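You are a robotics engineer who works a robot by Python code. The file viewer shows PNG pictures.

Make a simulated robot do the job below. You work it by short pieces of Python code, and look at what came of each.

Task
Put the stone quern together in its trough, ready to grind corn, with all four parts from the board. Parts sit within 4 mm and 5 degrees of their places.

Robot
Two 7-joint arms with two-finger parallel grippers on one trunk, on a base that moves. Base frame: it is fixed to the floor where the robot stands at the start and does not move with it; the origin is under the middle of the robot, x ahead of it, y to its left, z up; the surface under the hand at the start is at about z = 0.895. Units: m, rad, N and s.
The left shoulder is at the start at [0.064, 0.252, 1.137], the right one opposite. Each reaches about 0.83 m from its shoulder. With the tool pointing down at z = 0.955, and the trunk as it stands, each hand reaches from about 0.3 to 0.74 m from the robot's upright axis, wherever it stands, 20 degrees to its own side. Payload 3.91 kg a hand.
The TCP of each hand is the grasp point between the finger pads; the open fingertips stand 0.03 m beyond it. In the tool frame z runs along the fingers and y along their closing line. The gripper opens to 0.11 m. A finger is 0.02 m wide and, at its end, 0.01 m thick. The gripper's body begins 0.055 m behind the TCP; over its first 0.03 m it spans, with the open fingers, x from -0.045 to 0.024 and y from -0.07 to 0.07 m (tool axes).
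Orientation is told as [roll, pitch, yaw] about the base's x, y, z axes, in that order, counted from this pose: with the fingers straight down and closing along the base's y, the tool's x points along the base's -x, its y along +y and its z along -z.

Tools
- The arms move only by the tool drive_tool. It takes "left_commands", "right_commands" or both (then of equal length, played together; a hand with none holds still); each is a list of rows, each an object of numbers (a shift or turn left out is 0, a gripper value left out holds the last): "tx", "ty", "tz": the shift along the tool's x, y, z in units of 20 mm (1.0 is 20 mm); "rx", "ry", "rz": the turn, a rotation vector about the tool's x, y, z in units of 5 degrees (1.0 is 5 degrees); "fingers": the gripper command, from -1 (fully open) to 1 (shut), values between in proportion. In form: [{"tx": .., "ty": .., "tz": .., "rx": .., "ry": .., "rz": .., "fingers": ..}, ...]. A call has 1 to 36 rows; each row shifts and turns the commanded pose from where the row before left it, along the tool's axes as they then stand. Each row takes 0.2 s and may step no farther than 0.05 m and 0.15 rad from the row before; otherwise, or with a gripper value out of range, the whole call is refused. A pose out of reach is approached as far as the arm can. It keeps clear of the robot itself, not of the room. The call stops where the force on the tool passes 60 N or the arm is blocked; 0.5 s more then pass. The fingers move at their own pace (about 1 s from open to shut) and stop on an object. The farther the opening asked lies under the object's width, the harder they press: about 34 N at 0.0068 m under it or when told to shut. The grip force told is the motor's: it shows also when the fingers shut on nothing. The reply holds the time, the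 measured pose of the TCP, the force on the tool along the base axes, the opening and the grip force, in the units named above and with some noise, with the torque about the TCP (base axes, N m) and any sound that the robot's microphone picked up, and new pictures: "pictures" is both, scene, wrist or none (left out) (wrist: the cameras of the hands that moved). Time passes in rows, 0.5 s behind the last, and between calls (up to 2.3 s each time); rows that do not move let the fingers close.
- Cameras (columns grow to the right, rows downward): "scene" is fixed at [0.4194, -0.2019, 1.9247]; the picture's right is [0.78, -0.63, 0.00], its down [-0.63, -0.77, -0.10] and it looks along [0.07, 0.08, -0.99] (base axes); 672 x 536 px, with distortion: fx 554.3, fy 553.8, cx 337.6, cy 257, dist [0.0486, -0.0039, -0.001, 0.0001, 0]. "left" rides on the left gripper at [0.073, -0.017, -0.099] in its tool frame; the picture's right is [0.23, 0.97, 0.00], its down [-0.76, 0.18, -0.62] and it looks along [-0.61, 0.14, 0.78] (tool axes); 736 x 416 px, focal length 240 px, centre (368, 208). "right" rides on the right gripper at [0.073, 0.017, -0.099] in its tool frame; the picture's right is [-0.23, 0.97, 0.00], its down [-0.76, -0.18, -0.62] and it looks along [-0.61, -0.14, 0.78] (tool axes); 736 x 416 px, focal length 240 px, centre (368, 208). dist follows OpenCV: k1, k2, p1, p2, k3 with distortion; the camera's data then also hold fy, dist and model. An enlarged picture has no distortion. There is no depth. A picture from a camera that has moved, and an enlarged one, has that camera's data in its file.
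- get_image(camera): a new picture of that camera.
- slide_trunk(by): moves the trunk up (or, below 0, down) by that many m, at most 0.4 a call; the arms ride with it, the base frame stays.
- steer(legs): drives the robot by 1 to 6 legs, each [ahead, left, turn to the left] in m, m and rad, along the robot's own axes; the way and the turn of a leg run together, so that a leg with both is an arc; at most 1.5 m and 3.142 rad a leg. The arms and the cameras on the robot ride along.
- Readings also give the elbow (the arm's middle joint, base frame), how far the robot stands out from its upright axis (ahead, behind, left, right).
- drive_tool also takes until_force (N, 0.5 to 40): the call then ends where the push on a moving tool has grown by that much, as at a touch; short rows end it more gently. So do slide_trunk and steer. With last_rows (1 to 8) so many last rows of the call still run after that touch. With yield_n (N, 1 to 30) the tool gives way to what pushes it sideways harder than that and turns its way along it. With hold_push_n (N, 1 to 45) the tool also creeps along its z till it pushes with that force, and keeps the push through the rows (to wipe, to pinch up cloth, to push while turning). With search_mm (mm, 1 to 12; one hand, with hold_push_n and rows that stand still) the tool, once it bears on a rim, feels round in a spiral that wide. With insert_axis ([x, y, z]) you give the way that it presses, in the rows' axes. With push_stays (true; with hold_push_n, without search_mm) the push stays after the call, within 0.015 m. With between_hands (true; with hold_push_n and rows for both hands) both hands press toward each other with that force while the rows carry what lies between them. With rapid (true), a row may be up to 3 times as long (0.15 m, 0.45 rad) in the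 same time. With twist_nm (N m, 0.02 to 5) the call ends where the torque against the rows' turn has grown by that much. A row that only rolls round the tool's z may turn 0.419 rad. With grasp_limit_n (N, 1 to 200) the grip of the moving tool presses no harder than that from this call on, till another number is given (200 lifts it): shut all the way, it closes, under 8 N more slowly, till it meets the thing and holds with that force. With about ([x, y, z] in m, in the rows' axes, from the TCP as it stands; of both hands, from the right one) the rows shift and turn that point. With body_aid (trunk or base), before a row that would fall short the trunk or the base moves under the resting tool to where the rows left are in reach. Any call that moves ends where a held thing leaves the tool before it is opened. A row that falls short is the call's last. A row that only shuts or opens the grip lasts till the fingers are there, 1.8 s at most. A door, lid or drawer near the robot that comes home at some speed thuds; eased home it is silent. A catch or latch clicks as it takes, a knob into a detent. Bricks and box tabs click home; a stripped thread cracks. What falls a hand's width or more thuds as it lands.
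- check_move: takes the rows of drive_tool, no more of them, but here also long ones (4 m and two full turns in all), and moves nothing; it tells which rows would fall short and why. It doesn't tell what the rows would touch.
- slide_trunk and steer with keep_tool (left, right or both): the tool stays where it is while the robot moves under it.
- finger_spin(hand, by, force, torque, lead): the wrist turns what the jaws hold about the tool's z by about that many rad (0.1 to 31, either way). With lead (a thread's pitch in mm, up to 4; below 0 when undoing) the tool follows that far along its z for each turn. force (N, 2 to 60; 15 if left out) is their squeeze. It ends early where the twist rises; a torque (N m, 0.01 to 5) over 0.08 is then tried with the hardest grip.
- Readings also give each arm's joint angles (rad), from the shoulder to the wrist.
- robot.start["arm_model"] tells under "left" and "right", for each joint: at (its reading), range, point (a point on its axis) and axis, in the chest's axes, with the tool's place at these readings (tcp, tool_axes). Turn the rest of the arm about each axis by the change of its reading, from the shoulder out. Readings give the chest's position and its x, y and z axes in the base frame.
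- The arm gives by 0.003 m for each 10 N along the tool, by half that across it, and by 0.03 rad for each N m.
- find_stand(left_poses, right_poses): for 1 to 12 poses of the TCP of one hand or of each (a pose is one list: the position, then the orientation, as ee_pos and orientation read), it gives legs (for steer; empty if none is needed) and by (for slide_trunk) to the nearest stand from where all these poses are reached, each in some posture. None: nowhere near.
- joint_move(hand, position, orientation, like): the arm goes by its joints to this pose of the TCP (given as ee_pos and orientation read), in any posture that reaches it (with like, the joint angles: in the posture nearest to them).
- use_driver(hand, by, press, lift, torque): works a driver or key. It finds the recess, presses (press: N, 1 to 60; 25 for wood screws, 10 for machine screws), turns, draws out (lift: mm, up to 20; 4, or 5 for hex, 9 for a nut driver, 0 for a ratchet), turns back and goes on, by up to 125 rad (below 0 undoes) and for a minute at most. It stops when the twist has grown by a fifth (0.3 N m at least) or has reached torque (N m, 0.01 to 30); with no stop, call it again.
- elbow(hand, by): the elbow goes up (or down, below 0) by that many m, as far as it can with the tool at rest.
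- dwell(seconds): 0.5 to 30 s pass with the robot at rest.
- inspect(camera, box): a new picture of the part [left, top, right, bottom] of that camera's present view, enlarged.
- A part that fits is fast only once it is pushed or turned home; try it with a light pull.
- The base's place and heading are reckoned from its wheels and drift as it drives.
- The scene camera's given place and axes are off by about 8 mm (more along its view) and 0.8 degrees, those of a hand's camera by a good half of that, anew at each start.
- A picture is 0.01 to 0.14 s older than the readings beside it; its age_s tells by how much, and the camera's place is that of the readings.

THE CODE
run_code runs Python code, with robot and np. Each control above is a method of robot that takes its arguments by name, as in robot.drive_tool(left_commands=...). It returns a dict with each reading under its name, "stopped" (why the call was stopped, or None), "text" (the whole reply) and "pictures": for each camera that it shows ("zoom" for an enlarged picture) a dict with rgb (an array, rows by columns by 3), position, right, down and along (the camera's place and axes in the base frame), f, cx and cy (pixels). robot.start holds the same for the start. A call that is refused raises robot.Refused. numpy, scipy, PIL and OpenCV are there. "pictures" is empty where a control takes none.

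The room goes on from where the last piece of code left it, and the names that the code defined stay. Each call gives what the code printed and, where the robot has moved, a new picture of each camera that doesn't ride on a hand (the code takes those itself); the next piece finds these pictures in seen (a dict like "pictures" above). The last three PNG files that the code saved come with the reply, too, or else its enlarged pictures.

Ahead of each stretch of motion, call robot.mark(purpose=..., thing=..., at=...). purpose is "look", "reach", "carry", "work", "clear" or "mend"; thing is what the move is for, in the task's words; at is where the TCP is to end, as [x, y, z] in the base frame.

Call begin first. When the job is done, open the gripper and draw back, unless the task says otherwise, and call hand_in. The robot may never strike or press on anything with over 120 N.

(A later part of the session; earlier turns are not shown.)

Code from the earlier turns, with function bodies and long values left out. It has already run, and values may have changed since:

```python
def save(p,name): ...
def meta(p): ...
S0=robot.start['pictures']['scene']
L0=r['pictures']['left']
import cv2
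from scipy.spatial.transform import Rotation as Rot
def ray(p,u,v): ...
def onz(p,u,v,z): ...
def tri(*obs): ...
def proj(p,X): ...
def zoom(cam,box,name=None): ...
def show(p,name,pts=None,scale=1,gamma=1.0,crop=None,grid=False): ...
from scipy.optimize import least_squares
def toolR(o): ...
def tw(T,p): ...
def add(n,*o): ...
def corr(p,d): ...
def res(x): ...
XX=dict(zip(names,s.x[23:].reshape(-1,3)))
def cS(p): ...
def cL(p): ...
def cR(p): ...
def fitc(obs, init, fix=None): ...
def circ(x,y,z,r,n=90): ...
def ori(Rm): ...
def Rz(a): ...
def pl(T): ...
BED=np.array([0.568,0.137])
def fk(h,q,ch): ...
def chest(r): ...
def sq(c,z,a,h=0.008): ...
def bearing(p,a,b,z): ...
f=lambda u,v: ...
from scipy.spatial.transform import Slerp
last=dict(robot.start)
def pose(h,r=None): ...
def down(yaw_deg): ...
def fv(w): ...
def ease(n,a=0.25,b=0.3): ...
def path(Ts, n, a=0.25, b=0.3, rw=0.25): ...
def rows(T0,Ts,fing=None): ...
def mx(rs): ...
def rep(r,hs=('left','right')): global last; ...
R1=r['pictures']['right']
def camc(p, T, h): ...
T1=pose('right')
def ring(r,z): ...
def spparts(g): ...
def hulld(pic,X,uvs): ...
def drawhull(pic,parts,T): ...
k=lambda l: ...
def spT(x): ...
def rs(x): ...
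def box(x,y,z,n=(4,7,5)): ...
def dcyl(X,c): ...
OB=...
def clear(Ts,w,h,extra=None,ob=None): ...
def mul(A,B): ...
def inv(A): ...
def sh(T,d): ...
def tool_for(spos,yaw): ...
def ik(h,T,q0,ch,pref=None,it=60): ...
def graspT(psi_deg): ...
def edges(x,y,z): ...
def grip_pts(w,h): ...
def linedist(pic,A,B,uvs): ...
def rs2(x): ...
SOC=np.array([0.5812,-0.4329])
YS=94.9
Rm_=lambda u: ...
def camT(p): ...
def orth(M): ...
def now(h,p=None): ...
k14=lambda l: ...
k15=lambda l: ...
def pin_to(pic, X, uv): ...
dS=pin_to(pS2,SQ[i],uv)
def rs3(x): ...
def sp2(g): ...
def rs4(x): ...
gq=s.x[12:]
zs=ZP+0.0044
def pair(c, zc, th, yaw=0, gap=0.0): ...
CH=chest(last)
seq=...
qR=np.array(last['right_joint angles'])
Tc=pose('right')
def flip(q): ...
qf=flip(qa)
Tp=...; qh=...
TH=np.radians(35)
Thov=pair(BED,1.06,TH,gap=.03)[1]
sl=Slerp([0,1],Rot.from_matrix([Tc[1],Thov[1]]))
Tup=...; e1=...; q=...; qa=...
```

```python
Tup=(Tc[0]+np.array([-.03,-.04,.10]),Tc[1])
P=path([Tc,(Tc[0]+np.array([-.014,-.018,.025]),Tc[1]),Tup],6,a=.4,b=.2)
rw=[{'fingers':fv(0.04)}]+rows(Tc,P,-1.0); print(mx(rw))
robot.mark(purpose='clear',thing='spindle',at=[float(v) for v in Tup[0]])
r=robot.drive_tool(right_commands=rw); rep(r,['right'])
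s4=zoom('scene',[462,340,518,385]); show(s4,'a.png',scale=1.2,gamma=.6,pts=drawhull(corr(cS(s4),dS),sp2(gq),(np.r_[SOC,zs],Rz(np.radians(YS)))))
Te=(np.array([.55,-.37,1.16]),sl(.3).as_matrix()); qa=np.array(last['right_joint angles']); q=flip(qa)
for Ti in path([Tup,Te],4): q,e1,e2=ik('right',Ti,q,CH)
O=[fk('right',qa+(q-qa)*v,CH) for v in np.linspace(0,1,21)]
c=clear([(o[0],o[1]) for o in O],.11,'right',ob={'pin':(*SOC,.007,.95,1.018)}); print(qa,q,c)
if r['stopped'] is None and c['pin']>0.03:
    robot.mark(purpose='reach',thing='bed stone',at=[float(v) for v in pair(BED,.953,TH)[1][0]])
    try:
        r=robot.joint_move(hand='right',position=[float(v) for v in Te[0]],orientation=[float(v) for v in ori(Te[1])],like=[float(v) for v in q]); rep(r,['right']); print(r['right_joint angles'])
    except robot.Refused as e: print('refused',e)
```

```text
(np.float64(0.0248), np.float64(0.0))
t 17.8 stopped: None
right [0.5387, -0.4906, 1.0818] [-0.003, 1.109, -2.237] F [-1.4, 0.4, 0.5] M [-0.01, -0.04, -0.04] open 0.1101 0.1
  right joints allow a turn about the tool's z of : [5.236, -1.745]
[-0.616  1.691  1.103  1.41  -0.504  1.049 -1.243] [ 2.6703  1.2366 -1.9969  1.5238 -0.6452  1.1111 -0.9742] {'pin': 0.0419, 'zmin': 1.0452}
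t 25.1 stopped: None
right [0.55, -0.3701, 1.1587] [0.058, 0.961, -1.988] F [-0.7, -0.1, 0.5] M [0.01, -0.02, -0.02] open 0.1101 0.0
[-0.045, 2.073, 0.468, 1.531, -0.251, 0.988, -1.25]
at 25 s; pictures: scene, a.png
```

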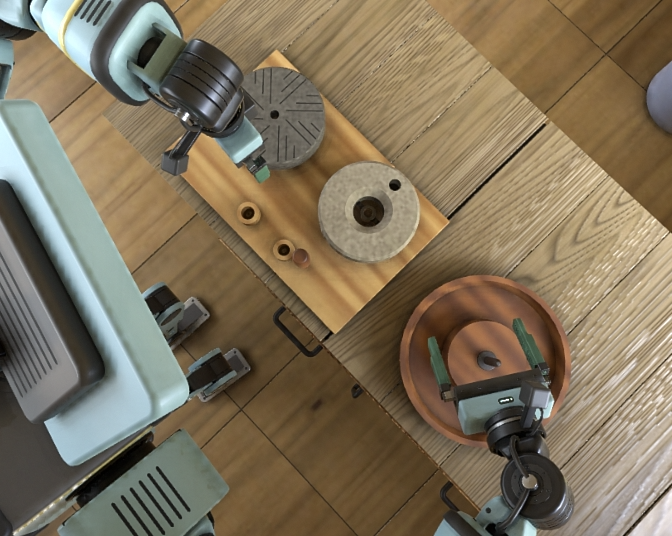

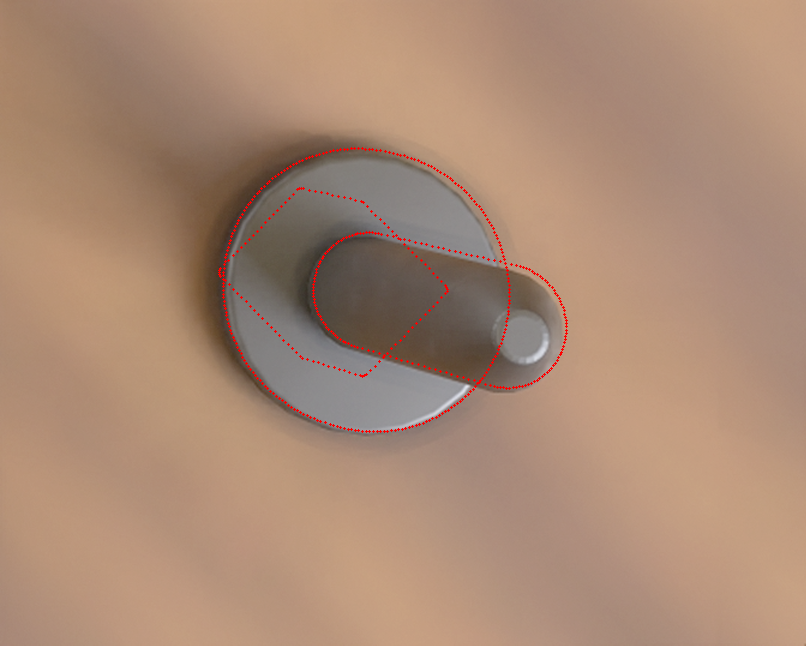

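```python
print(last['text'])
CH=chest(last)
for yb in (0,0.17):
    Ps=[pair(BED-[0,yb],1.06,TH,gap=.03),pair(BED-[0,yb],.953,TH),pair(BED-[0,yb],1.06,TH)]
    print(yb,robot.check_move(left_commands=rows(pose('left'),[p[0] for p in Ps]),right_commands=rows(pose('right'),[p[1] for p in Ps]))['text'])
for uv in ((103,114),(219,238),(326,345),(440,468),(500,532)): print(onz(cS(S0),*uv,.895))
```

```text
t: 25.1
left_ee_pos: [0.4713, 0.0797, 1.1499]
left_orientation: [0.0, -0.001, -0.001]
left_wrist_force: [0.4, 0.7, 0.7]
left_moment: [0.03, 0.03, 0.01]
left_opening: 0.1098
left_grasp_force: 0.1
left_joint angles: [2.515, 0.405, -1.607, 1.613, -1.121, 1.703, -1.911]
left_elbow: [0.3453, 0.3561, 1.2878]
right_ee_pos: [0.55, -0.3701, 1.1587]
right_orientation: [0.058, 0.961, -1.988]
right_wrist_force: [-0.7, -0.1, 0.5]
right_moment: [0.01, -0.02, -0.02]
right_opening: 0.1101
right_grasp_force: 0.0
right_joint angles: [-0.045, 2.073, 0.468, 1.531, -0.251, 0.988, -1.25]
right_elbow: [0.1688, -0.538, 1.2748]
trunk travel left (down, up): [-0.401, 0.113]
robot x, y, heading: [-0.0, -0.0032, -0.001]
stands out: [0.622, 0.29, 0.419, 0.609]
chest position: [0.0467, -0.0001, 1.1494]
chest axes: [[0.8951, 0.0, -0.4458], [0.0, 1.0, -0.0001], [0.4458, 0.0001, 0.8951]]
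0 right hand would fall short: row 1, 2, 3 (row 1: joint 2 at its end (1 is at the shoulder); short by 0.073 m and 0.122 rad; another posture of the arm reaches the last pose; with body_aid the robot looks for a place from which the rows are in reach)
0.17 every row is in reach
[0.3272 0.3722 0.895 ]
[0.3495 0.0448 0.895 ]
[ 0.3788 -0.237   0.895 ]
[ 0.3992 -0.5338  0.895 ]
[ 0.4105 -0.6804  0.895 ]
at 25 s; pictures: scene
```

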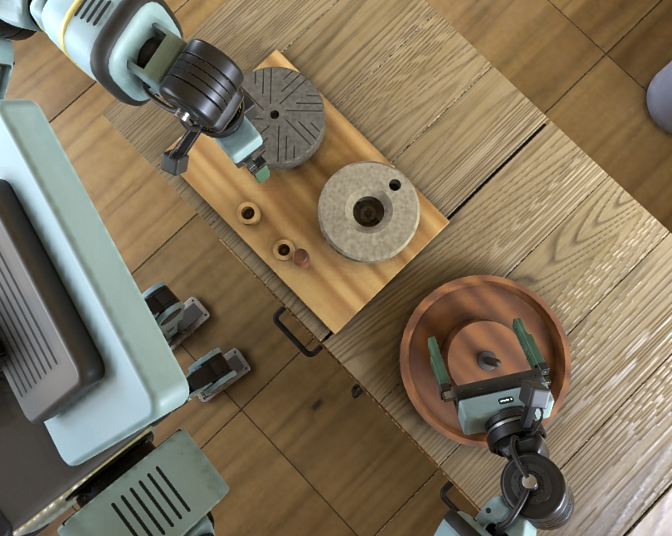

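```python
Sx=zoom('scene',[120,230,380,420],'a.png')
for uv in ((250,368),(210,313),(238,349),(194,297)):
    print([onz(cS(S0),*uv,z_)[:2] for z_ in (0.05,.15,.3)])
for uv in ((274,318),(308,354)): print('drawer handle',[onz(cS(S0),*uv,z_)[:2] for z_ in (.75,.8)])
show(L0,'b.png',scale=1.4); show(R1,'c.png',scale=1.4)
```

```text
[array([ 0.1004, -0.153 ]), array([ 0.1175, -0.1562]), array([ 0.1432, -0.1612])]
[array([0.1096, 0.0752]), array([0.1263, 0.0597]), array([0.1513, 0.0366])]
[array([ 0.1082, -0.0786]), array([ 0.1249, -0.0858]), array([ 0.15  , -0.0967])]
[array([0.1012, 0.1517]), array([0.1183, 0.1322]), array([0.1439, 0.1029])]
drawer handle [array([ 0.3236, -0.1267]), array([ 0.3278, -0.1305])]
drawer handle [array([ 0.3318, -0.2305]), array([ 0.3356, -0.2299])]
at 25 s; pictures: a.png, b.png, c.png
```

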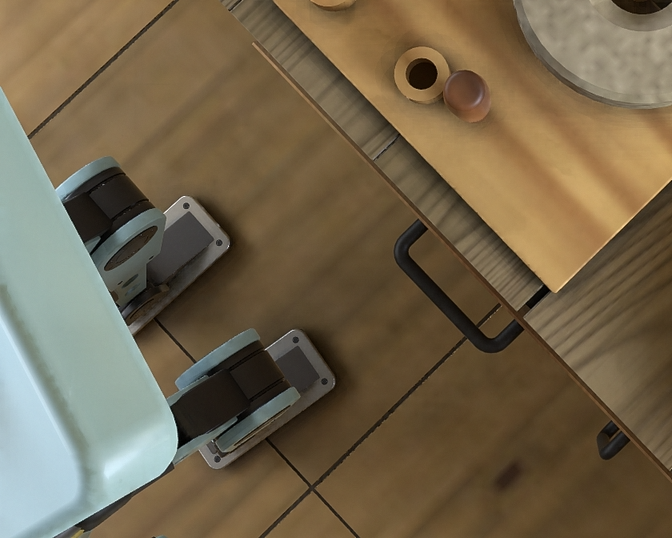

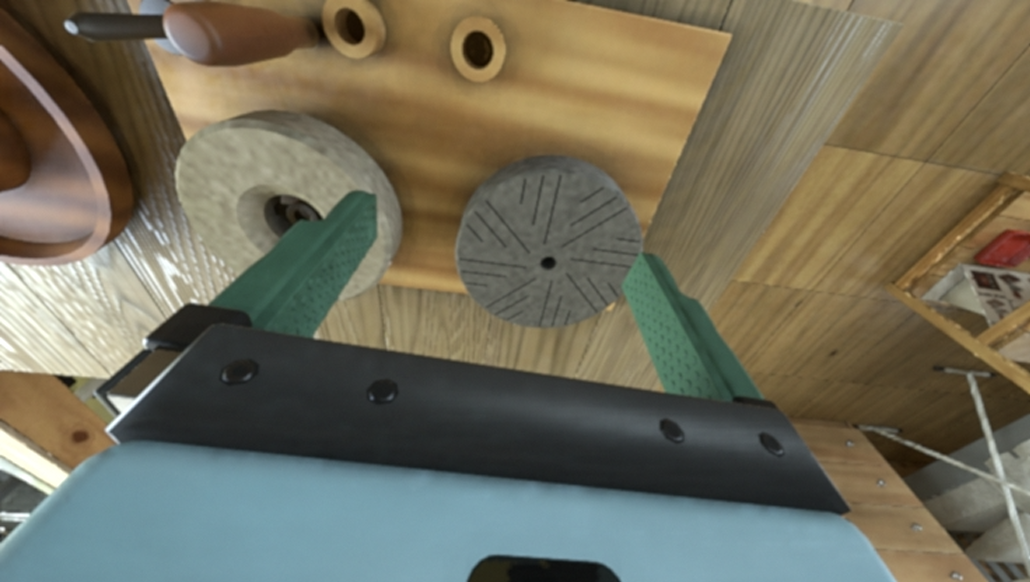

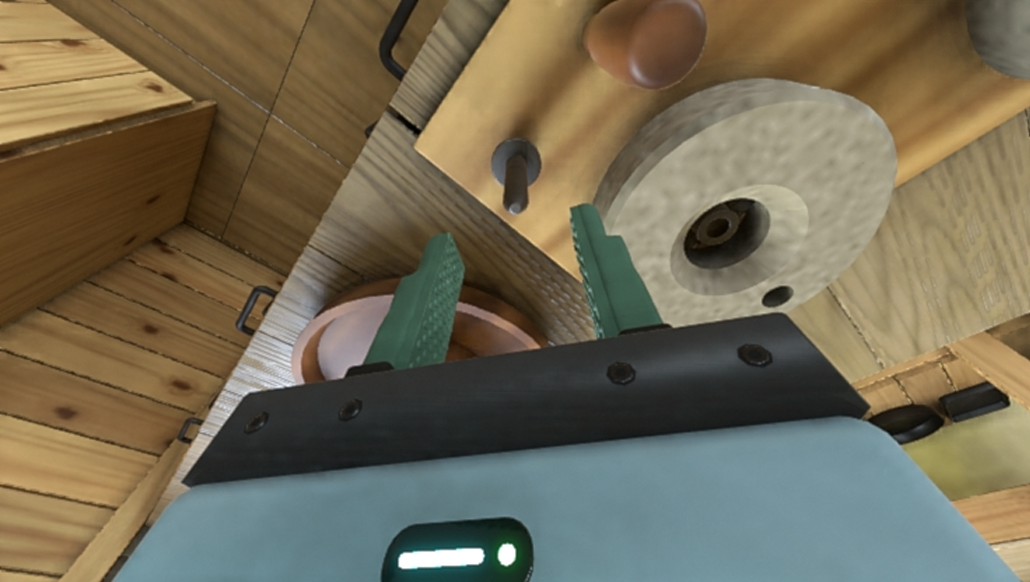

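```python
pR1=camc(R1,T1,'right')
for uv in ((215,102),(185,222),(262,262)): print('floor',onz(pR1,uv[0]/1.4,uv[1]/1.4,0))
def ok(Ps):
    t=robot.check_move(left_commands=rows(pose('left'),[p[0] for p in Ps]),right_commands=rows(pose('right'),[p[1] for p in Ps]))['text']
    return 'ok' if 'every row' in t else t[:140].replace('hand would fall short','')
for thd in (35,42):
  th=np.radians(thd)
  for bx in (0.04,0.08):
    print('th',thd,'bx',bx)
    for y_ in (.04,.06,.08,.10): print('   run',y_,ok([pair((.55,-.1),1.08,th),pair((.588-bx,y_),1.06,th),pair((.588-bx,y_),.953,th)]))
    for y_ in (-.24,-.26,-.28,-.30): print('   soc',y_,ok([pair((.55,-.1),1.08,th),pair((.581-bx,y_),1.06,th),pair((.581-bx,y_),.968,th)]))
```

```text
floor [-0.0947 -0.9358  0.    ]
floor [-0.0349 -1.4651  0.    ]
floor [ 0.2424 -1.4378  0.    ]
th 35 bx 0.04
   run 0.04 right : row 2, 3 (row 2: joint 2 at its end (1 is at the shoulder); short by 0.009 m and 0.0 rad; another posture of th
   run 0.06 right : row 2, 3 (row 2: joint 2 at its end (1 is at the shoulder); short by 0.03 m and 0.0 rad; another posture of the
   run 0.08 right : row 2, 3 (row 2: joint 2 at its end (1 is at the shoulder); short by 0.05 m and 0.0 rad; another posture of the
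   run 0.1 right : row 2, 3 (row 2: joint 2 at its end (1 is at the shoulder); short by 0.071 m and 0.0 rad; another posture of th
   soc -0.24 ok
   soc -0.26 ok
   soc -0.28 ok
   soc -0.3 ok
th 35 bx 0.08
   run 0.04 ok
   run 0.06 ok
   run 0.08 right : row 2, 3 (row 2: joint 2 at its end (1 is at the shoulder); short by 0.026 m and 0.0 rad; another posture of th
   run 0.1 right : row 2, 3 (row 2: joint 2 at its end (1 is at the shoulder); short by 0.049 m and 0.0 rad; another posture of th
   soc -0.24 ok
   soc -0.26 ok
   soc -0.28 ok
   soc -0.3 ok
th 42 bx 0.04
   run 0.04 ok
   run 0.06 right : row 2 (row 2: joint 2 at its end (1 is at the shoulder); short by 0.007 m and 0.0 rad; another posture of the a
   run 0.08 right : row 2, 3 (row 2: joint 2 at its end (1 is at the shoulder); short by 0.027 m and 0.0 rad; another posture of th
   run 0.1 right : row 2, 3 (row 2: joint 2 at its end (1 is at the shoulder); short by 0.048 m and 0.0 rad; another posture of th
   soc -0.24 ok
   soc -0.26 ok
   soc -0.28 ok
   soc -0.3 ok
th 42 bx 0.08
   run 0.04 ok
   run 0.06 ok
   run 0.08 ok
   run 0.1 right : row 2, 3 (row 2: joint 2 at its end (1 is at the shoulder); short by 0.022 m and 0.0 rad; another posture of th
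   soc -0.24 ok
   soc -0.26 ok
   soc -0.28 ok
   soc -0.3 ok
at 25 s; pictures: scene
```

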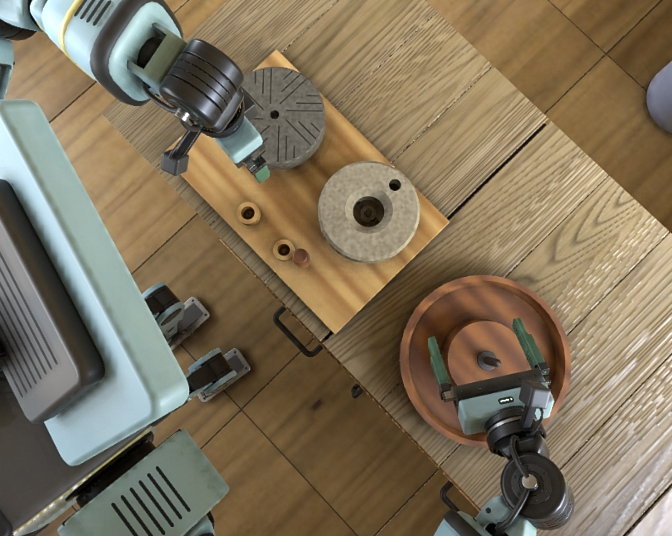

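```python
TH=np.radians(38)
robot.mark(purpose='reach',thing='bed stone',at=[float(v) for v in pair(BED,.953,TH)[1][0]])
r=robot.steer(legs=[[0.04,0.13,0.0]]); rep(r); print(r['robot x, y, heading'],r['chest position'])
TLc,TRc=pose('left'),pose('right')
HL,HR=pair(BED,.995,TH,gap=.018)
def via(T0,T1,u,dz):
    return (T0[0]+(T1[0]-T0[0])*u+[0,0,dz],Slerp([0,1],Rot.from_matrix([T0[1],T1[1]]))(min(1,u+.1)).as_matrix())
PL=path([TLc,via(TLc,HL,.6,.02),HL],18); PR=path([TRc,via(TRc,HR,.65,.04),HR],18)
rl,rr=rows(TLc,PL),rows(TRc,PR); print(mx(rl),mx(rr)); print(clear(PL,.11,'left'),clear(PR,.11,'right'),sep='\n')
print(robot.check_move(left_commands=rl,right_commands=rr)['text'])
```

```text
t 26.8 stopped: None
left [0.5101, 0.2147, 1.1489] [-0.002, -0.001, 0.0] F [-0.2, 0.3, -0.6] M [-0.03, 0.0, -0.03] open 0.1098 0.1
right [0.5897, -0.2339, 1.1611] [0.059, 0.962, -1.987] F [-0.6, -0.4, 0.0] M [-0.01, 0.04, 0.04] open 0.1101 0.0
[0.0432, 0.1343, 0.001] [0.0843, 0.1347, 1.1489]
(np.float64(0.0177), np.float64(0.116)) (np.float64(0.0218), np.float64(0.049))
{'handle': 0.2535, 'runner': 0.219, 'bed': 0.0269, 'ring1': 0.2735, 'ring2': 0.1941, 'trough': 0.4721, 'ped': 0.5443, 'zmin': 0.9827}
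{'handle': 0.073, 'runner': 0.0439, 'bed': 0.0269, 'ring1': 0.1068, 'ring2': 0.0813, 'trough': 0.2102, 'ped': 0.2199, 'zmin': 0.9827}
every row is in reach
at 27 s; pictures: scene
```

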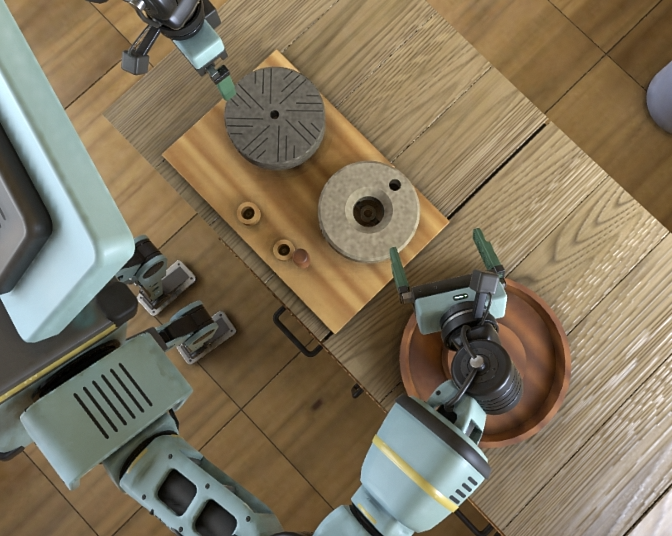

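```python
PL=path([TLc,via(TLc,HL,.6,.02),HL],16); PR=path([TRc,via(TRc,HR,.65,.04),HR],16)
rl,rr=rows(TLc,PL),rows(TRc,PR); print(mx(rl),mx(rr))
r=robot.drive_tool(left_commands=rl,right_commands=rr,pictures='wrist'); rep(r); print(HL[0],ori(HL[1]),HR[0],ori(HR[1]))
def look(h):
    p=robot.get_image(camera=h)['pictures'][h]; T=now(h,p); return camc(p,T,h),T
pl_,TLn=look('left'); pr_,TRn=look('right'); print(TLn[0],TRn[0])
for p,n in ((pl_,'a.png'),(pr_,'b.png')):
    show(p,n,scale=1.5,gamma=.8,pts=np.vstack([proj(p,circ(*BED,.9727,.0875)),proj(p,circ(*BED,.9727,.0078,16))]+[proj(p,XX['g%d'%i]) for i in range(36)]))
```

```text
(np.float64(0.0194), np.float64(0.131)) (np.float64(0.0243), np.float64(0.055))
t 30.5 stopped: None
left [0.5686, 0.2503, 1.0134] [0.001, 0.664, 1.572] F [0.0, 0.4, 0.2] M [-0.03, 0.02, -0.03] open 0.1098 0.0
right [0.5674, 0.0207, 1.0129] [-0.006, 0.664, -1.578] F [0.4, -0.5, -0.2] M [0.02, -0.02, 0.02] open 0.1101 0.1
  left joints allow a turn about the tool's z of : [2.269, -4.363]
  right joints allow a turn about the tool's z of : [4.189, -2.269]
[0.568  0.2522 1.0125] [0.     0.6632 1.5708] [0.568  0.0218 1.0125] [ 0.      0.6632 -1.5708]
[0.5674 0.2491 1.0142] [0.5679 0.02   1.0132]
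at 31 s; pictures: scene, a.png, b.png
```

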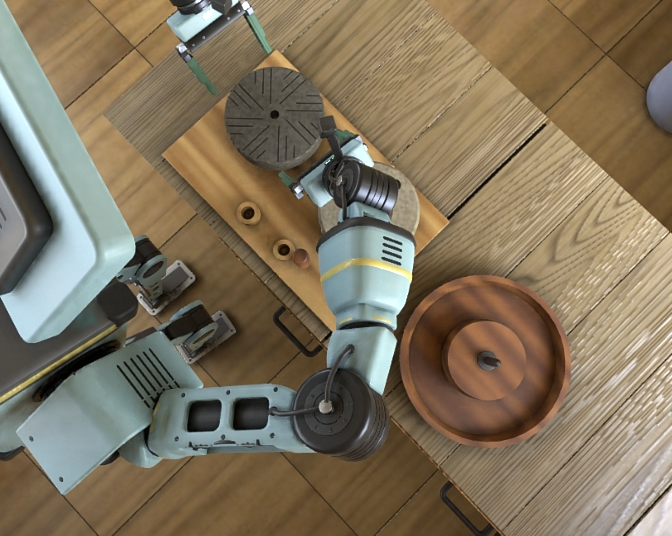

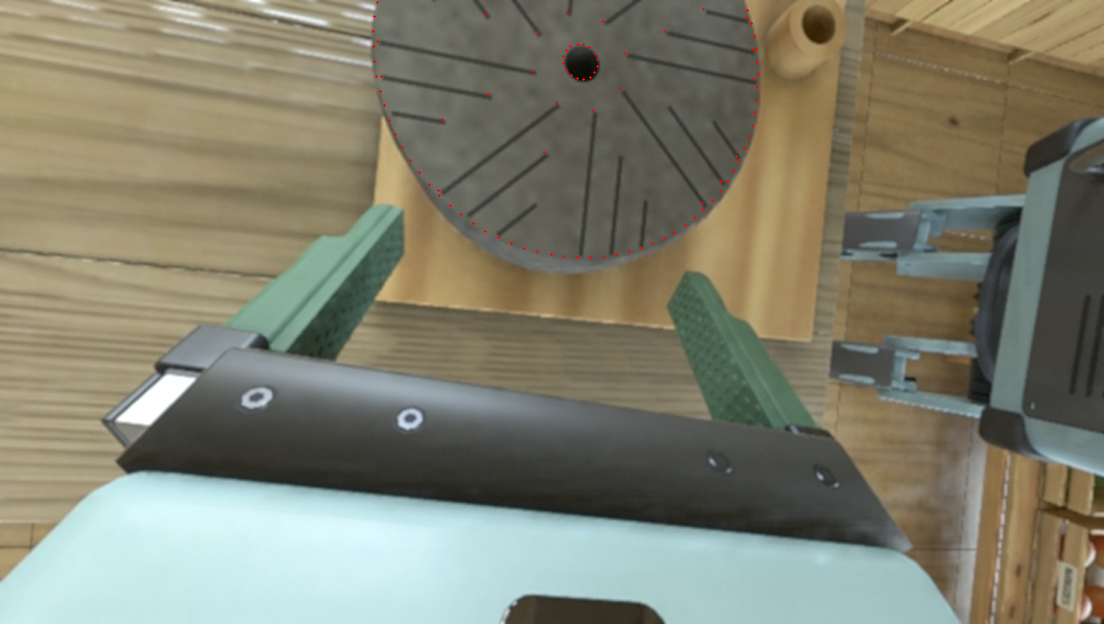

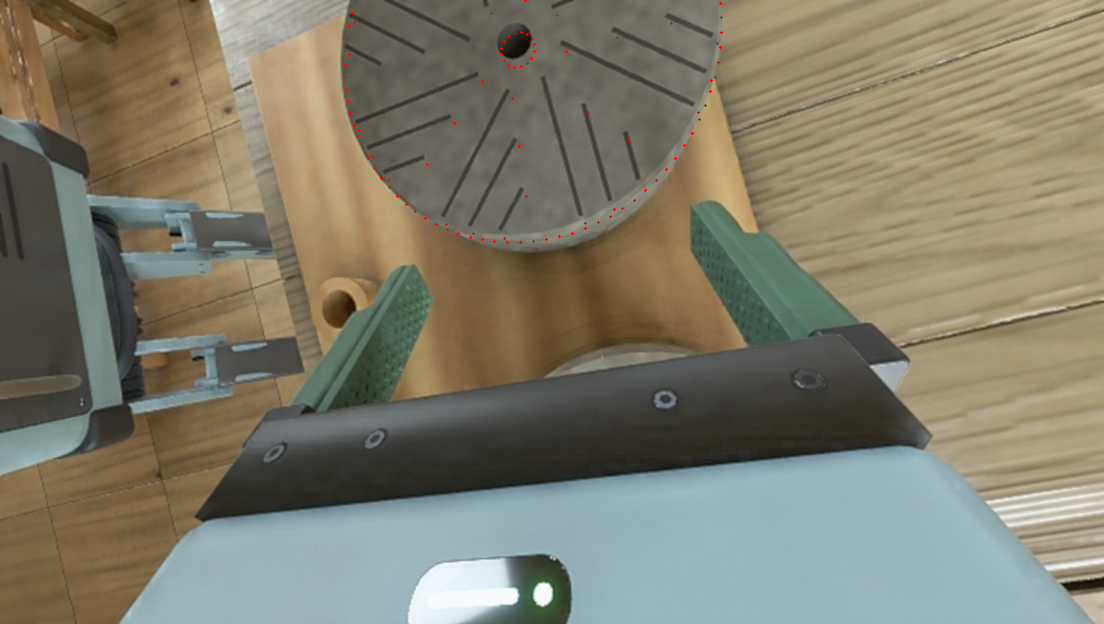

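```python
bL=onz(pl_,581.5/1.5,63/1.5,.9727); bR=onz(pr_,514.5/1.5,41/1.5,.9727); print(bL,bR,tri((pl_,581.5/1.5,63/1.5),(pr_,514.5/1.5,41/1.5)))
GL=pair(bL[:2],.951,TH,gap=.005)[0]; GR=pair(bR[:2],.951,TH,gap=.005)[1]
PL=path([TLn,sh(GL,(0,.006,.015)),GL],5,a=.2,b=.4); PR=path([TRn,sh(GR,(0,-.006,.015)),GR],5,a=.2,b=.4)
print(clear(PL,.11,'left'),clear(PR,.11,'right'),sep='\n')
r=robot.drive_tool(left_commands=rows(TLn,PL),right_commands=rows(TRn,PR)); rep(r); print(GL[0],GR[0])
def about():
    L,R=pose('left'),pose('right'); return [float(v) for v in R[1].T@((L[0]+R[0])/2-R[0])]
if r['stopped'] is None and max(np.abs(np.r_[r['left_wrist_force'],r['right_wrist_force']]))<5:
    r=robot.drive_tool(left_commands=[{}]*6,right_commands=[{}]*6,between_hands=True,hold_push_n=35,about=about(),pictures='wrist'); rep(r); print(r['text'])
    save(r['pictures']['left'],'a.png'); save(r['pictures']['right'],'b.png')
```

```text
[0.5671 0.1376 0.9727] [0.5674 0.141  0.9727] (array([0.5675, 0.1393, 0.975 ]), [0.0002, 0.0002])
{'handle': 0.3011, 'runner': 0.228, 'bed': 0.0047, 'ring1': 0.258, 'ring2': 0.172, 'trough': 0.4977, 'ped': 0.5794, 'zmin': 0.9387}
{'handle': 0.0643, 'runner': 0.0174, 'bed': 0.0011, 'ring1': 0.0923, 'ring2': 0.0608, 'trough': 0.229, 'ped': 0.2856, 'zmin': 0.9387}
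t 32.0 stopped: None
left [0.5682, 0.242, 0.9671] [-0.001, 0.664, 1.57] F [-0.1, -0.2, 0.0] M [-0.04, -0.03, -0.01] open 0.1098 0.1
right [0.5667, 0.0387, 0.9657] [0.002, 0.658, -1.563] F [0.3, 0.5, 0.4] M [0.03, -0.01, 0.01] open 0.1101 0.1
  left joints allow a turn about the tool's z of : [2.269, -4.363]
  right joints allow a turn about the tool's z of : [4.014, -2.269]
[0.5671 0.2398 0.9685] [0.5674 0.0388 0.9685]
t 33.3 stopped: None
left [0.5666, 0.2357, 0.9663] [0.006, 0.634, 1.568] F [-3.8, 36.8, 2.2] M [0.64, 0.01, -0.66] open 0.1099 0.7
right [0.5674, 0.0472, 0.9674] [0.005, 0.632, -1.57] F [-0.2, -35.7, 1.3] M [-0.61, -0.01, -0.01] open 0.1102 0.2
  left_mean force : [-2.57, 19.48, 1.93]
  right_mean force : [0.22, -18.96, 1.02]
  left joints allow a turn about the tool's z of : [2.269, -4.363]
  right joints allow a turn about the tool's z of : [3.84, -2.269]
t: 33.3
left_ee_pos: [0.5666, 0.2357, 0.9663]
left_orientation: [0.006, 0.634, 1.568]
left_wrist_force: [-3.8, 36.8, 2.2]
left_mean force: [-2.57, 19.48, 1.93]
left_moment: [0.64, 0.01, -0.66]
left_opening: 0.1099
left_grasp_force: 0.7
left_joint angles: [2.161, 0.709, -1.796, 1.693, -1.049, 0.929, -0.791]
left_elbow: [0.369, 0.5805, 1.1655]
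right_ee_pos: [0.5674, 0.0472, 0.9674]
right_orientation: [0.005, 0.632, -1.57]
right_wrist_force: [-0.2, -35.7, 1.3]
right_mean force: [0.22, -18.96, 1.02]
right_moment: [-0.61, -0.01, -0.01]
right_opening: 0.1102
right_grasp_force: 0.2
right_joint angles: [-0.714, 2.557, 0.96, 1.696, -0.717, 0.705, -0.962]
right_elbow: [0.3781, -0.2845, 1.2343]
left joints allow a turn about the tool's z of: [2.269, -4.363]
right joints allow a turn about the tool's z of: [3.84, -2.269]
trunk travel left (down, up): [-0.403, 0.111]
robot x, y, heading: [0.0431, 0.1341, 0.001]
stands out: [0.599, 0.291, 0.52, 0.495]
chest position: [0.0835, 0.1327, 1.1465]
chest axes: [[0.894, 0.0014, -0.448], [-0.0016, 1.0, 0.0], [0.448, 0.0008, 0.894]]
at 33 s; pictures: scene, a.png, b.png
```

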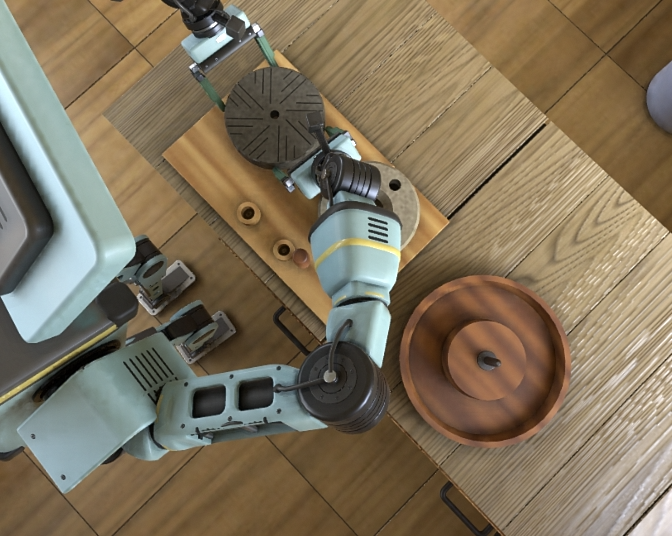

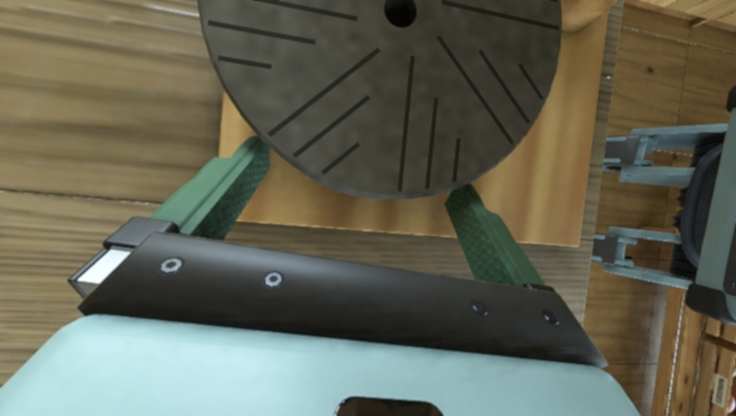

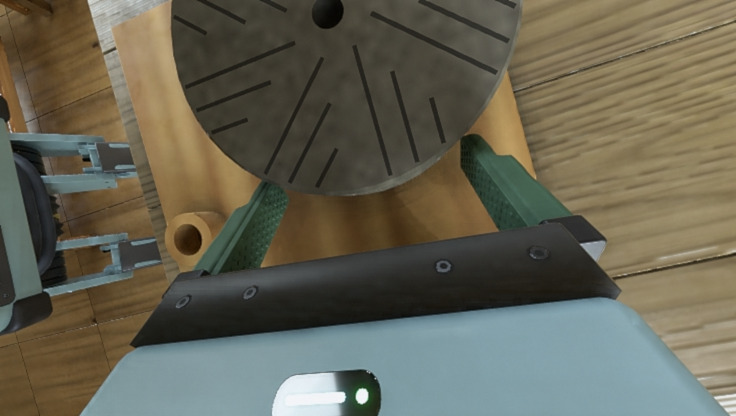

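```python
def shift_rows(Rm,pts):
    out=[];p=np.zeros(3)
    for q in pts:
        t=Rm.T@(np.array(q)-p)/.02; p=np.array(q); out.append({'tx':float(t[0]),'ty':float(t[1]),'tz':float(t[2])})
    return out
def curve(W,n,a=.25,b=.3): return [T[0] for T in path([(np.array(w,float),np.eye(3)) for w in W],n,a,b)]
RLc,RRc=GL[1],GR[1]
pts=curve([(0,0,0),(0,-.003,.035),(-.004,-.05,.105)],12,a=.4,b=.3)
bL0,bR0=pose('left'),pose('right')
robot.mark(purpose='carry',thing='bed stone',at=[float(v) for v in pair(SOC,.967,TH)[1][0]])
r=robot.drive_tool(left_commands=shift_rows(RLc,pts),right_commands=shift_rows(RRc,pts),between_hands=True,hold_push_n=35,about=about(),pictures='wrist'); rep(r)
print(pose('left')[0]-bL0[0],pose('right')[0]-bR0[0]); print(r['right_joint angles'],r['left_joint angles'])
save(r['pictures']['left'],'a.png'); save(r['pictures']['right'],'b.png')
```

```text
t 36.1 stopped: None
left [0.5648, 0.1829, 1.0644] [0.009, 0.609, 1.567] F [-4.4, 32.8, -13.7] M [1.02, -0.15, -0.63] open 0.1099 0.2
right [0.5666, -0.0032, 1.0643] [-0.013, 0.616, -1.584] F [3.5, -33.8, -13.5] M [-0.99, 0.16, -0.11] open 0.1102 0.0
  left joints allow a turn about the tool's z of : [2.443, -4.363]
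  right joints allow a turn about the tool's z of : [4.189, -2.269]
[-0.0018 -0.0528  0.0981] [-0.0008 -0.0504  0.0969]
[-0.524, 2.438, 0.993, 1.689, -0.642, 0.955, -0.96] [2.309, 0.581, -1.705, 1.644, -0.997, 1.058, -0.625]
at 36 s; pictures: scene, a.png, b.png
```

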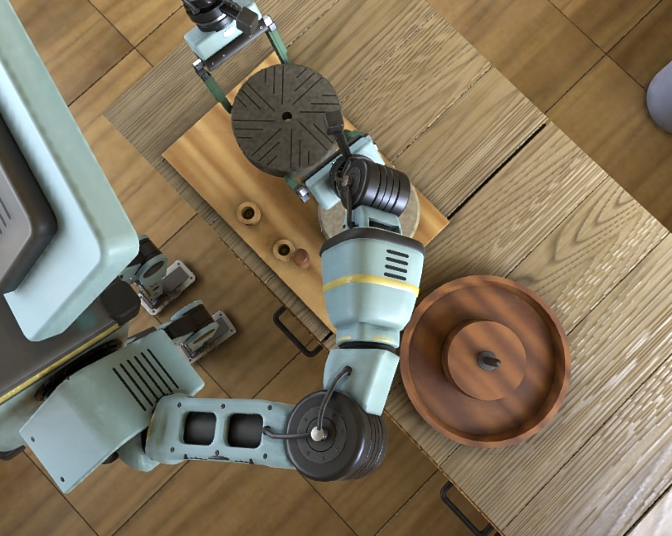

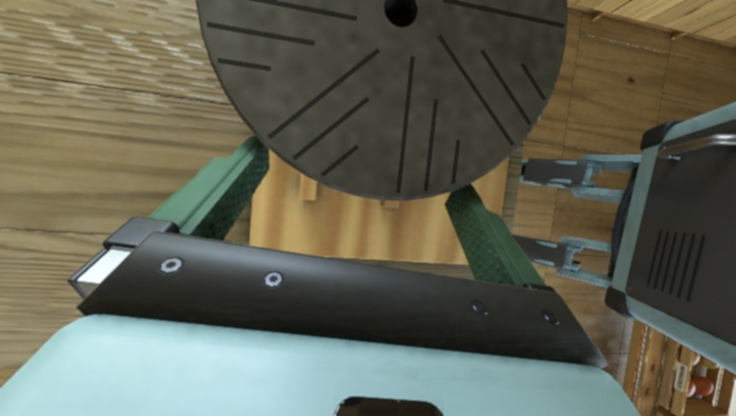

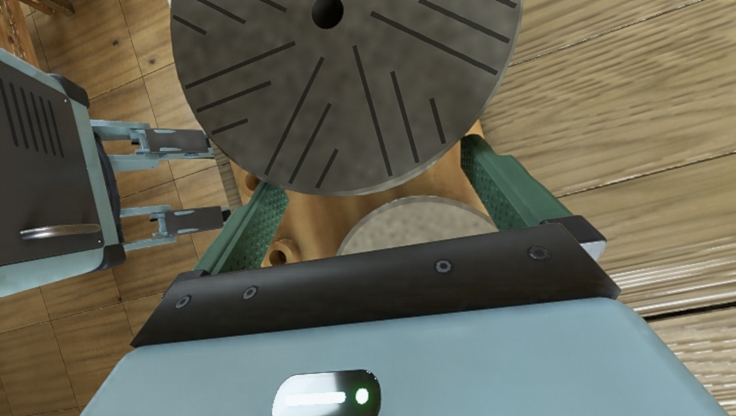

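```python
r=robot.steer(legs=[[0.037,-0.284,0.0]]); rep(r); print(r['robot x, y, heading'],r['chest position'])
pl_,TLn=look('left'); pr_,TRn=look('right'); save(pl_,'a.png'); save(pr_,'b.png'); print(TLn[0],TRn[0])
```

```text
t 46.8 stopped: None
left [0.6018, -0.1007, 1.0637] [0.01, 0.61, 1.569] F [-4.1, 33.9, -14.3] M [0.97, -0.14, -0.58] open 0.1099 0.7
right [0.6032, -0.2881, 1.0647] [-0.012, 0.614, -1.584] F [4.2, -33.2, -14.9] M [-0.97, 0.12, -0.09] open 0.1102 0.1
[0.0775, -0.1554, -0.001] [0.1234, -0.1532, 1.1475]
[ 0.6014 -0.1039  1.0644] [ 0.6037 -0.2895  1.0639]
at 47 s; pictures: scene, a.png, b.png
```

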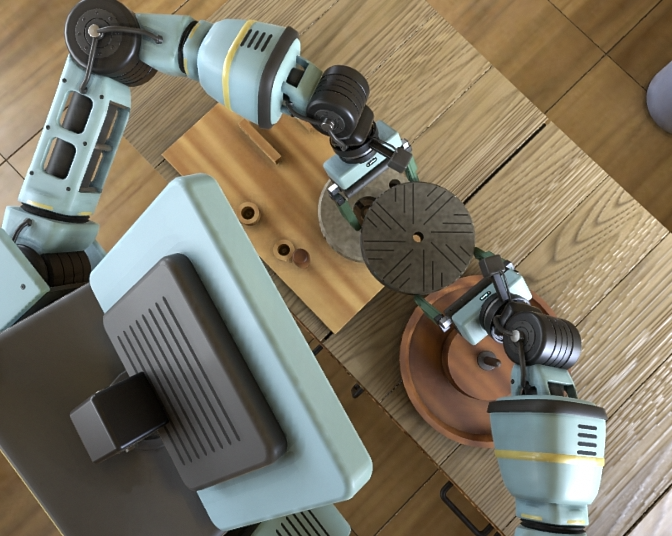

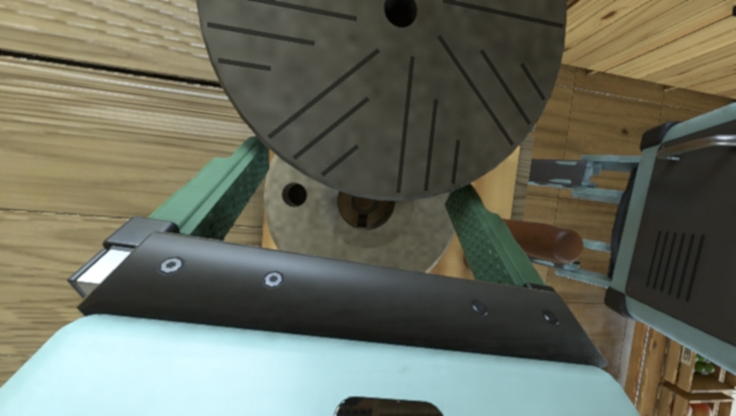

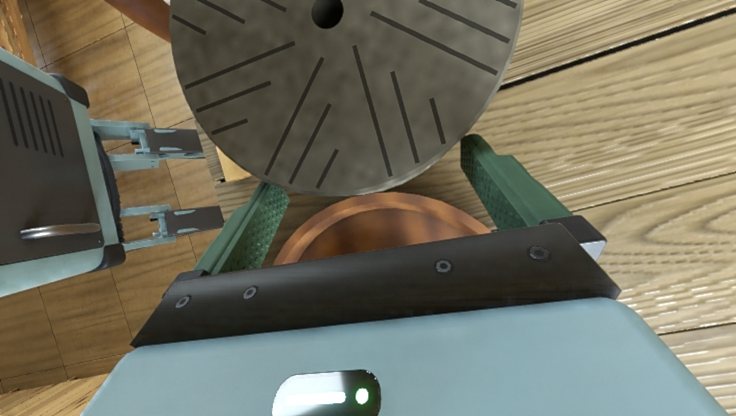

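```python
def center_blob(p,uv0,rad,dark=True):
    # fit a circle to the strongest radial edge near radius rad about uv0
    g=cv2.GaussianBlur(np.asarray(p['rgb']).astype(np.float32),(0,0),1.2); c=np.array(uv0,float)
    for it in range(3):
        pts=[]
        for a in np.linspace(0,2*np.pi,72,endpoint=False):
            rr=np.linspace(rad*.7,rad*1.3,61); xy=c+rr[:,None]*[np.cos(a),np.sin(a)]
            v=cv2.remap(g,xy[:,0].astype(np.float32)[None],xy[:,1].astype(np.float32)[None],cv2.INTER_LINEAR)[0]
            d=np.linalg.norm(np.gradient(v,axis=0),axis=1); pts.append(xy[np.argmax(d)])
        pts=np.array(pts); s=least_squares(lambda x:np.linalg.norm(pts-x[:2],axis=1)-x[2],np.r_[c,rad],loss='cauchy'); c=s.x[:2]; rad=s.x[2]
    return c+0.5,rad
s5=zoom('scene',[352,175,484,300]); 
c,rad=center_blob(s5,proj(s5,onz(S0,418,237,1.07))[0],s5['f']*.0079/.86); print(c,rad,rad/s5['f'])
ZT=0.9727+0.0975
HB=onz(cS(s5),*c,ZT); print('hole',HB,'mid of hands',(TLn[0]+TRn[0])/2,(pose('left')[0]+pose('right')[0])/2)
show(s5,'a.png',scale=1.4,pts=np.vstack([proj(cS(s5),circ(*HB,.0875)),proj(cS(s5),circ(*HB,.0079,20))]))
s6=zoom('scene',[462,340,518,385]); save(s6,'b.png')
c6,r6=center_blob(s6,(523/1.2,338/1.2),22); c4,r4=center_blob(s4,(523/1.2,338/1.2),22); print(c6,r6,c4,r4)
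ZTIP=zs+0.066; PIN=onz(cS(s6),*c6,ZTIP); print('pin',PIN)
```

```text
[338.0141 265.9814] 22.050586387376132 0.009247855388096013
hole [ 0.6036 -0.1953  1.0702] mid of hands [ 0.6026 -0.1967  1.0641] [ 0.6025 -0.1944  1.0642]
[437.2315 283.3361] 20.10656384163927 [436.0161 281.5479] 21.542222998631377
pin [ 0.5802 -0.4336  1.0172]
at 47 s; pictures: a.png, b.png
```

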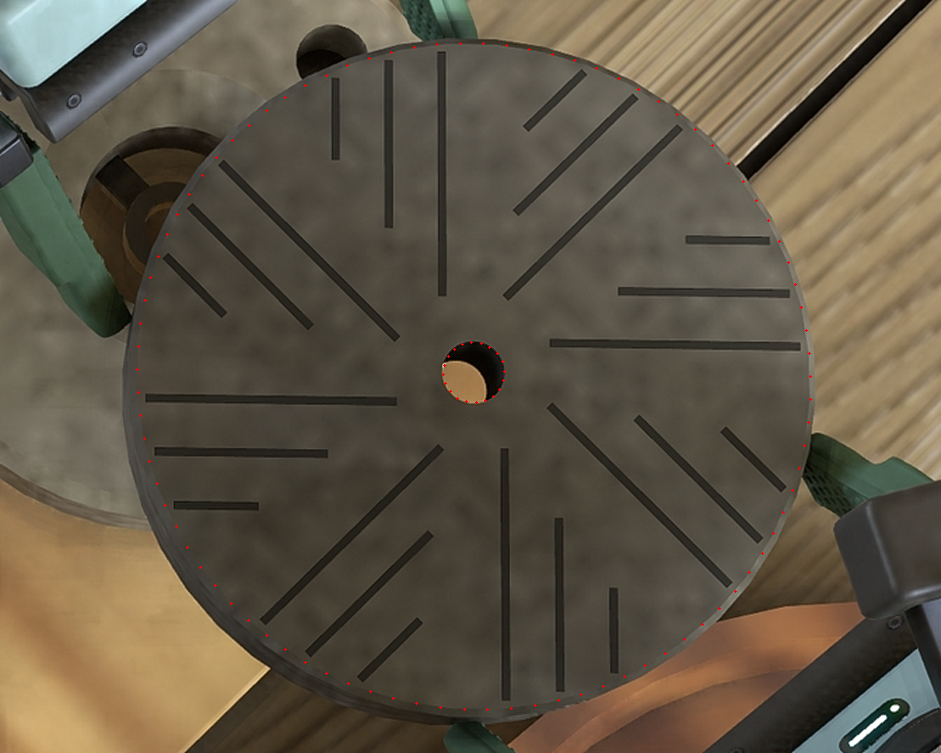

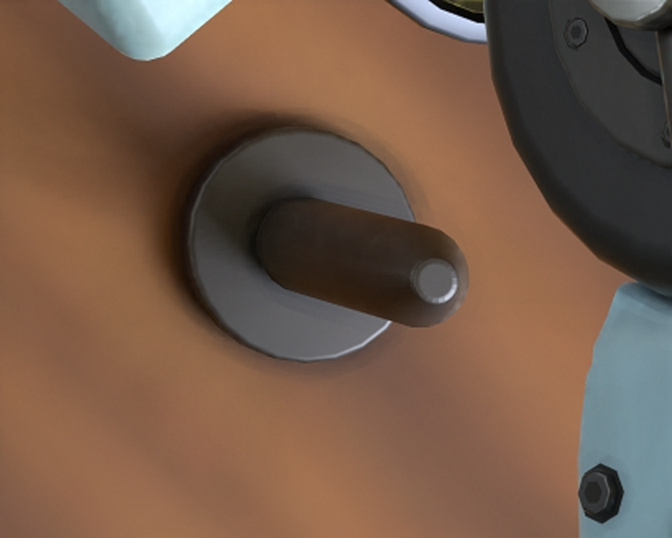

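```python
d=np.r_[PIN[:2]-HB[:2],0.004]
pts=curve([(0,0,0),(d[0]*.5,d[1]*.5,.013),d],16,a=.3,b=.4)
rl,rr=shift_rows(RLc,pts),shift_rows(RRc,pts); print(mx(rl))
cm=robot.check_move(left_commands=rl+shift_rows(RLc,[(0,0,-.085)]),right_commands=rr+shift_rows(RRc,[(0,0,-.085)]))['text']; print(cm)
if 'every row' in cm:
    bL1,bR1=pose('left'),pose('right')
    r=robot.drive_tool(left_commands=rl,right_commands=rr,between_hands=True,hold_push_n=35,about=about()); rep(r)
    print(pose('left')[0]-bL1[0],pose('right')[0]-bR1[0],d); print(r['right_joint angles'],r['left_joint angles'])
    pl_,TLn2=look('left'); pr_,TRn2=look('right'); save(pl_,'a.png'); save(pr_,'b.png'); print(TLn2[0]-TLn[0],TRn2[0]-TRn[0])
    s7=zoom('scene',[440,305,572,430],'c.png')
```

```text
(np.float64(0.0201), np.float64(0.0))
every row is in reach
t 50.7 stopped: None
left [0.5782, -0.3814, 1.0761] [0.003, 0.661, 1.582] F [0.4, -0.1, 0.3] M [-0.02, 0.01, 0.01] open 0.1098 0.1
right [0.5777, -0.4857, 1.0758] [0.002, 0.657, -1.563] F [0.6, 0.0, 0.6] M [-0.01, 0.01, 0.01] open 0.1101 0.1
  left joints allow a turn about the tool's z of : [2.618, -1.571]
  right joints allow a turn about the tool's z of : [4.887, -1.745]
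[-0.0236 -0.2807  0.0124] [-0.0255 -0.1976  0.0111] [-0.0234 -0.2384  0.004 ]
[-0.422, 2.03, 0.908, 1.602, -0.66, 1.306, -1.286] [2.285, -0.159, -1.649, 1.101, -1.059, 0.956, -0.389]
[-0.0245 -0.2809  0.0131] [-0.0248 -0.1964  0.013 ]
at 51 s; pictures: scene, a.png, b.png, c.png
```

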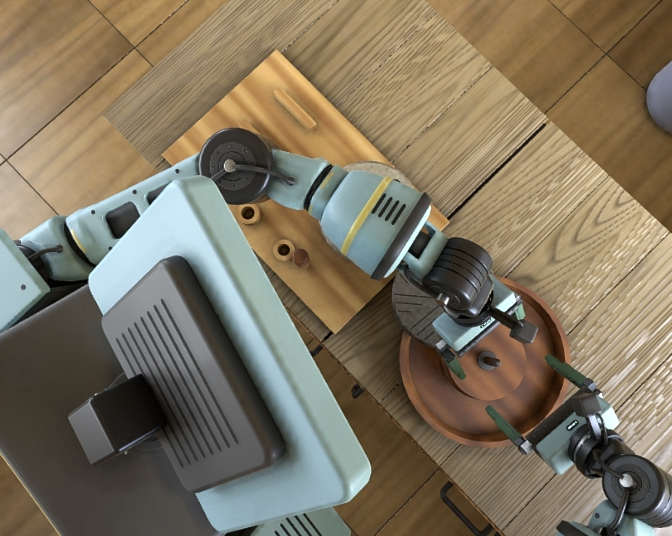

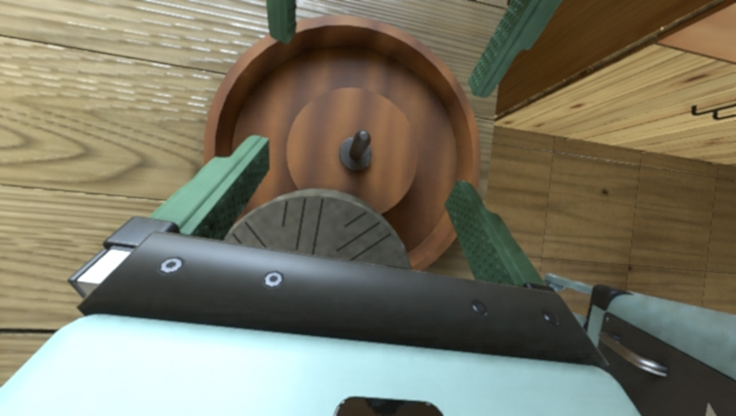

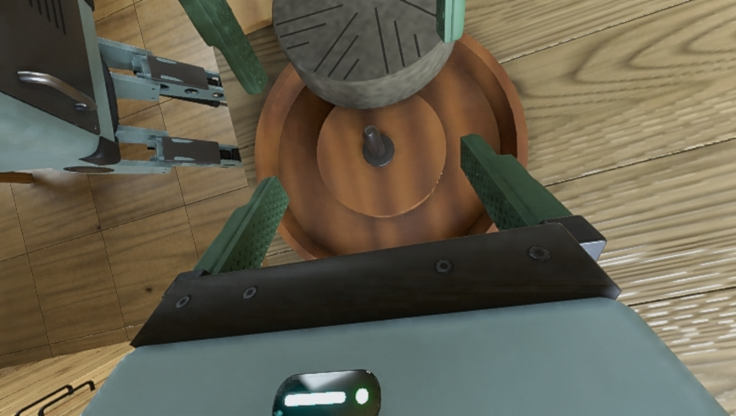

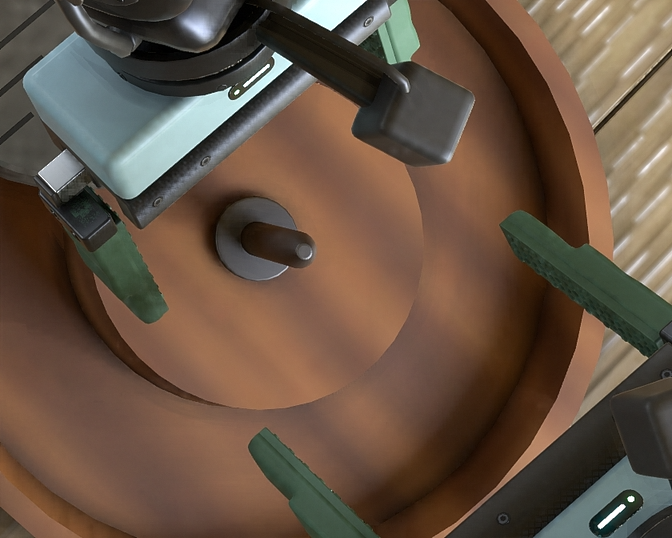

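```python
print(last['text'])
m1=zoom('right',[230,0,530,170]); show(m1,'a.png',scale=1.5,gamma=.7)
m2=zoom('left',[190,130,490,300]); show(m2,'b.png',scale=1.5,gamma=.7)
m3=zoom('scene',[370,235,510,365]); show(m3,'c.png',scale=1.5,gamma=.7)
s8=zoom('scene',[462,340,518,385]); c8,r8=center_blob(s8,c6,21); print(c8,c6)
```

```text
t: 50.7
left_ee_pos: [0.5782, -0.3814, 1.0761]
left_orientation: [0.003, 0.661, 1.582]
left_wrist_force: [0.4, -0.1, 0.3]
left_moment: [-0.02, 0.01, 0.01]
left_opening: 0.1098
left_grasp_force: 0.1
left_joint angles: [2.285, -0.159, -1.649, 1.101, -1.059, 0.956, -0.389]
left_elbow: [0.4554, 0.0161, 1.2157]
right_ee_pos: [0.5777, -0.4857, 1.0758]
right_orientation: [0.002, 0.657, -1.563]
right_wrist_force: [0.6, 0.0, 0.6]
right_moment: [-0.01, 0.01, 0.01]
right_opening: 0.1101
right_grasp_force: 0.1
right_joint angles: [-0.422, 2.03, 0.908, 1.602, -0.66, 1.306, -1.286]
right_elbow: [0.2852, -0.6927, 1.2301]
left joints allow a turn about the tool's z of: [2.618, -1.571]
right joints allow a turn about the tool's z of: [4.887, -1.745]
trunk travel left (down, up): [-0.401, 0.113]
robot x, y, heading: [0.0775, -0.1556, -0.001]
stands out: [0.571, 0.29, 0.315, 0.613]
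chest position: [0.1213, -0.154, 1.1463]
chest axes: [[0.8937, 0.0028, -0.4488], [-0.0031, 1.0, 0.0], [0.4488, 0.0014, 0.8937]]
[435.1872 281.7098] [437.2315 283.3361]
at 51 s; pictures: a.png, b.png, c.png
```

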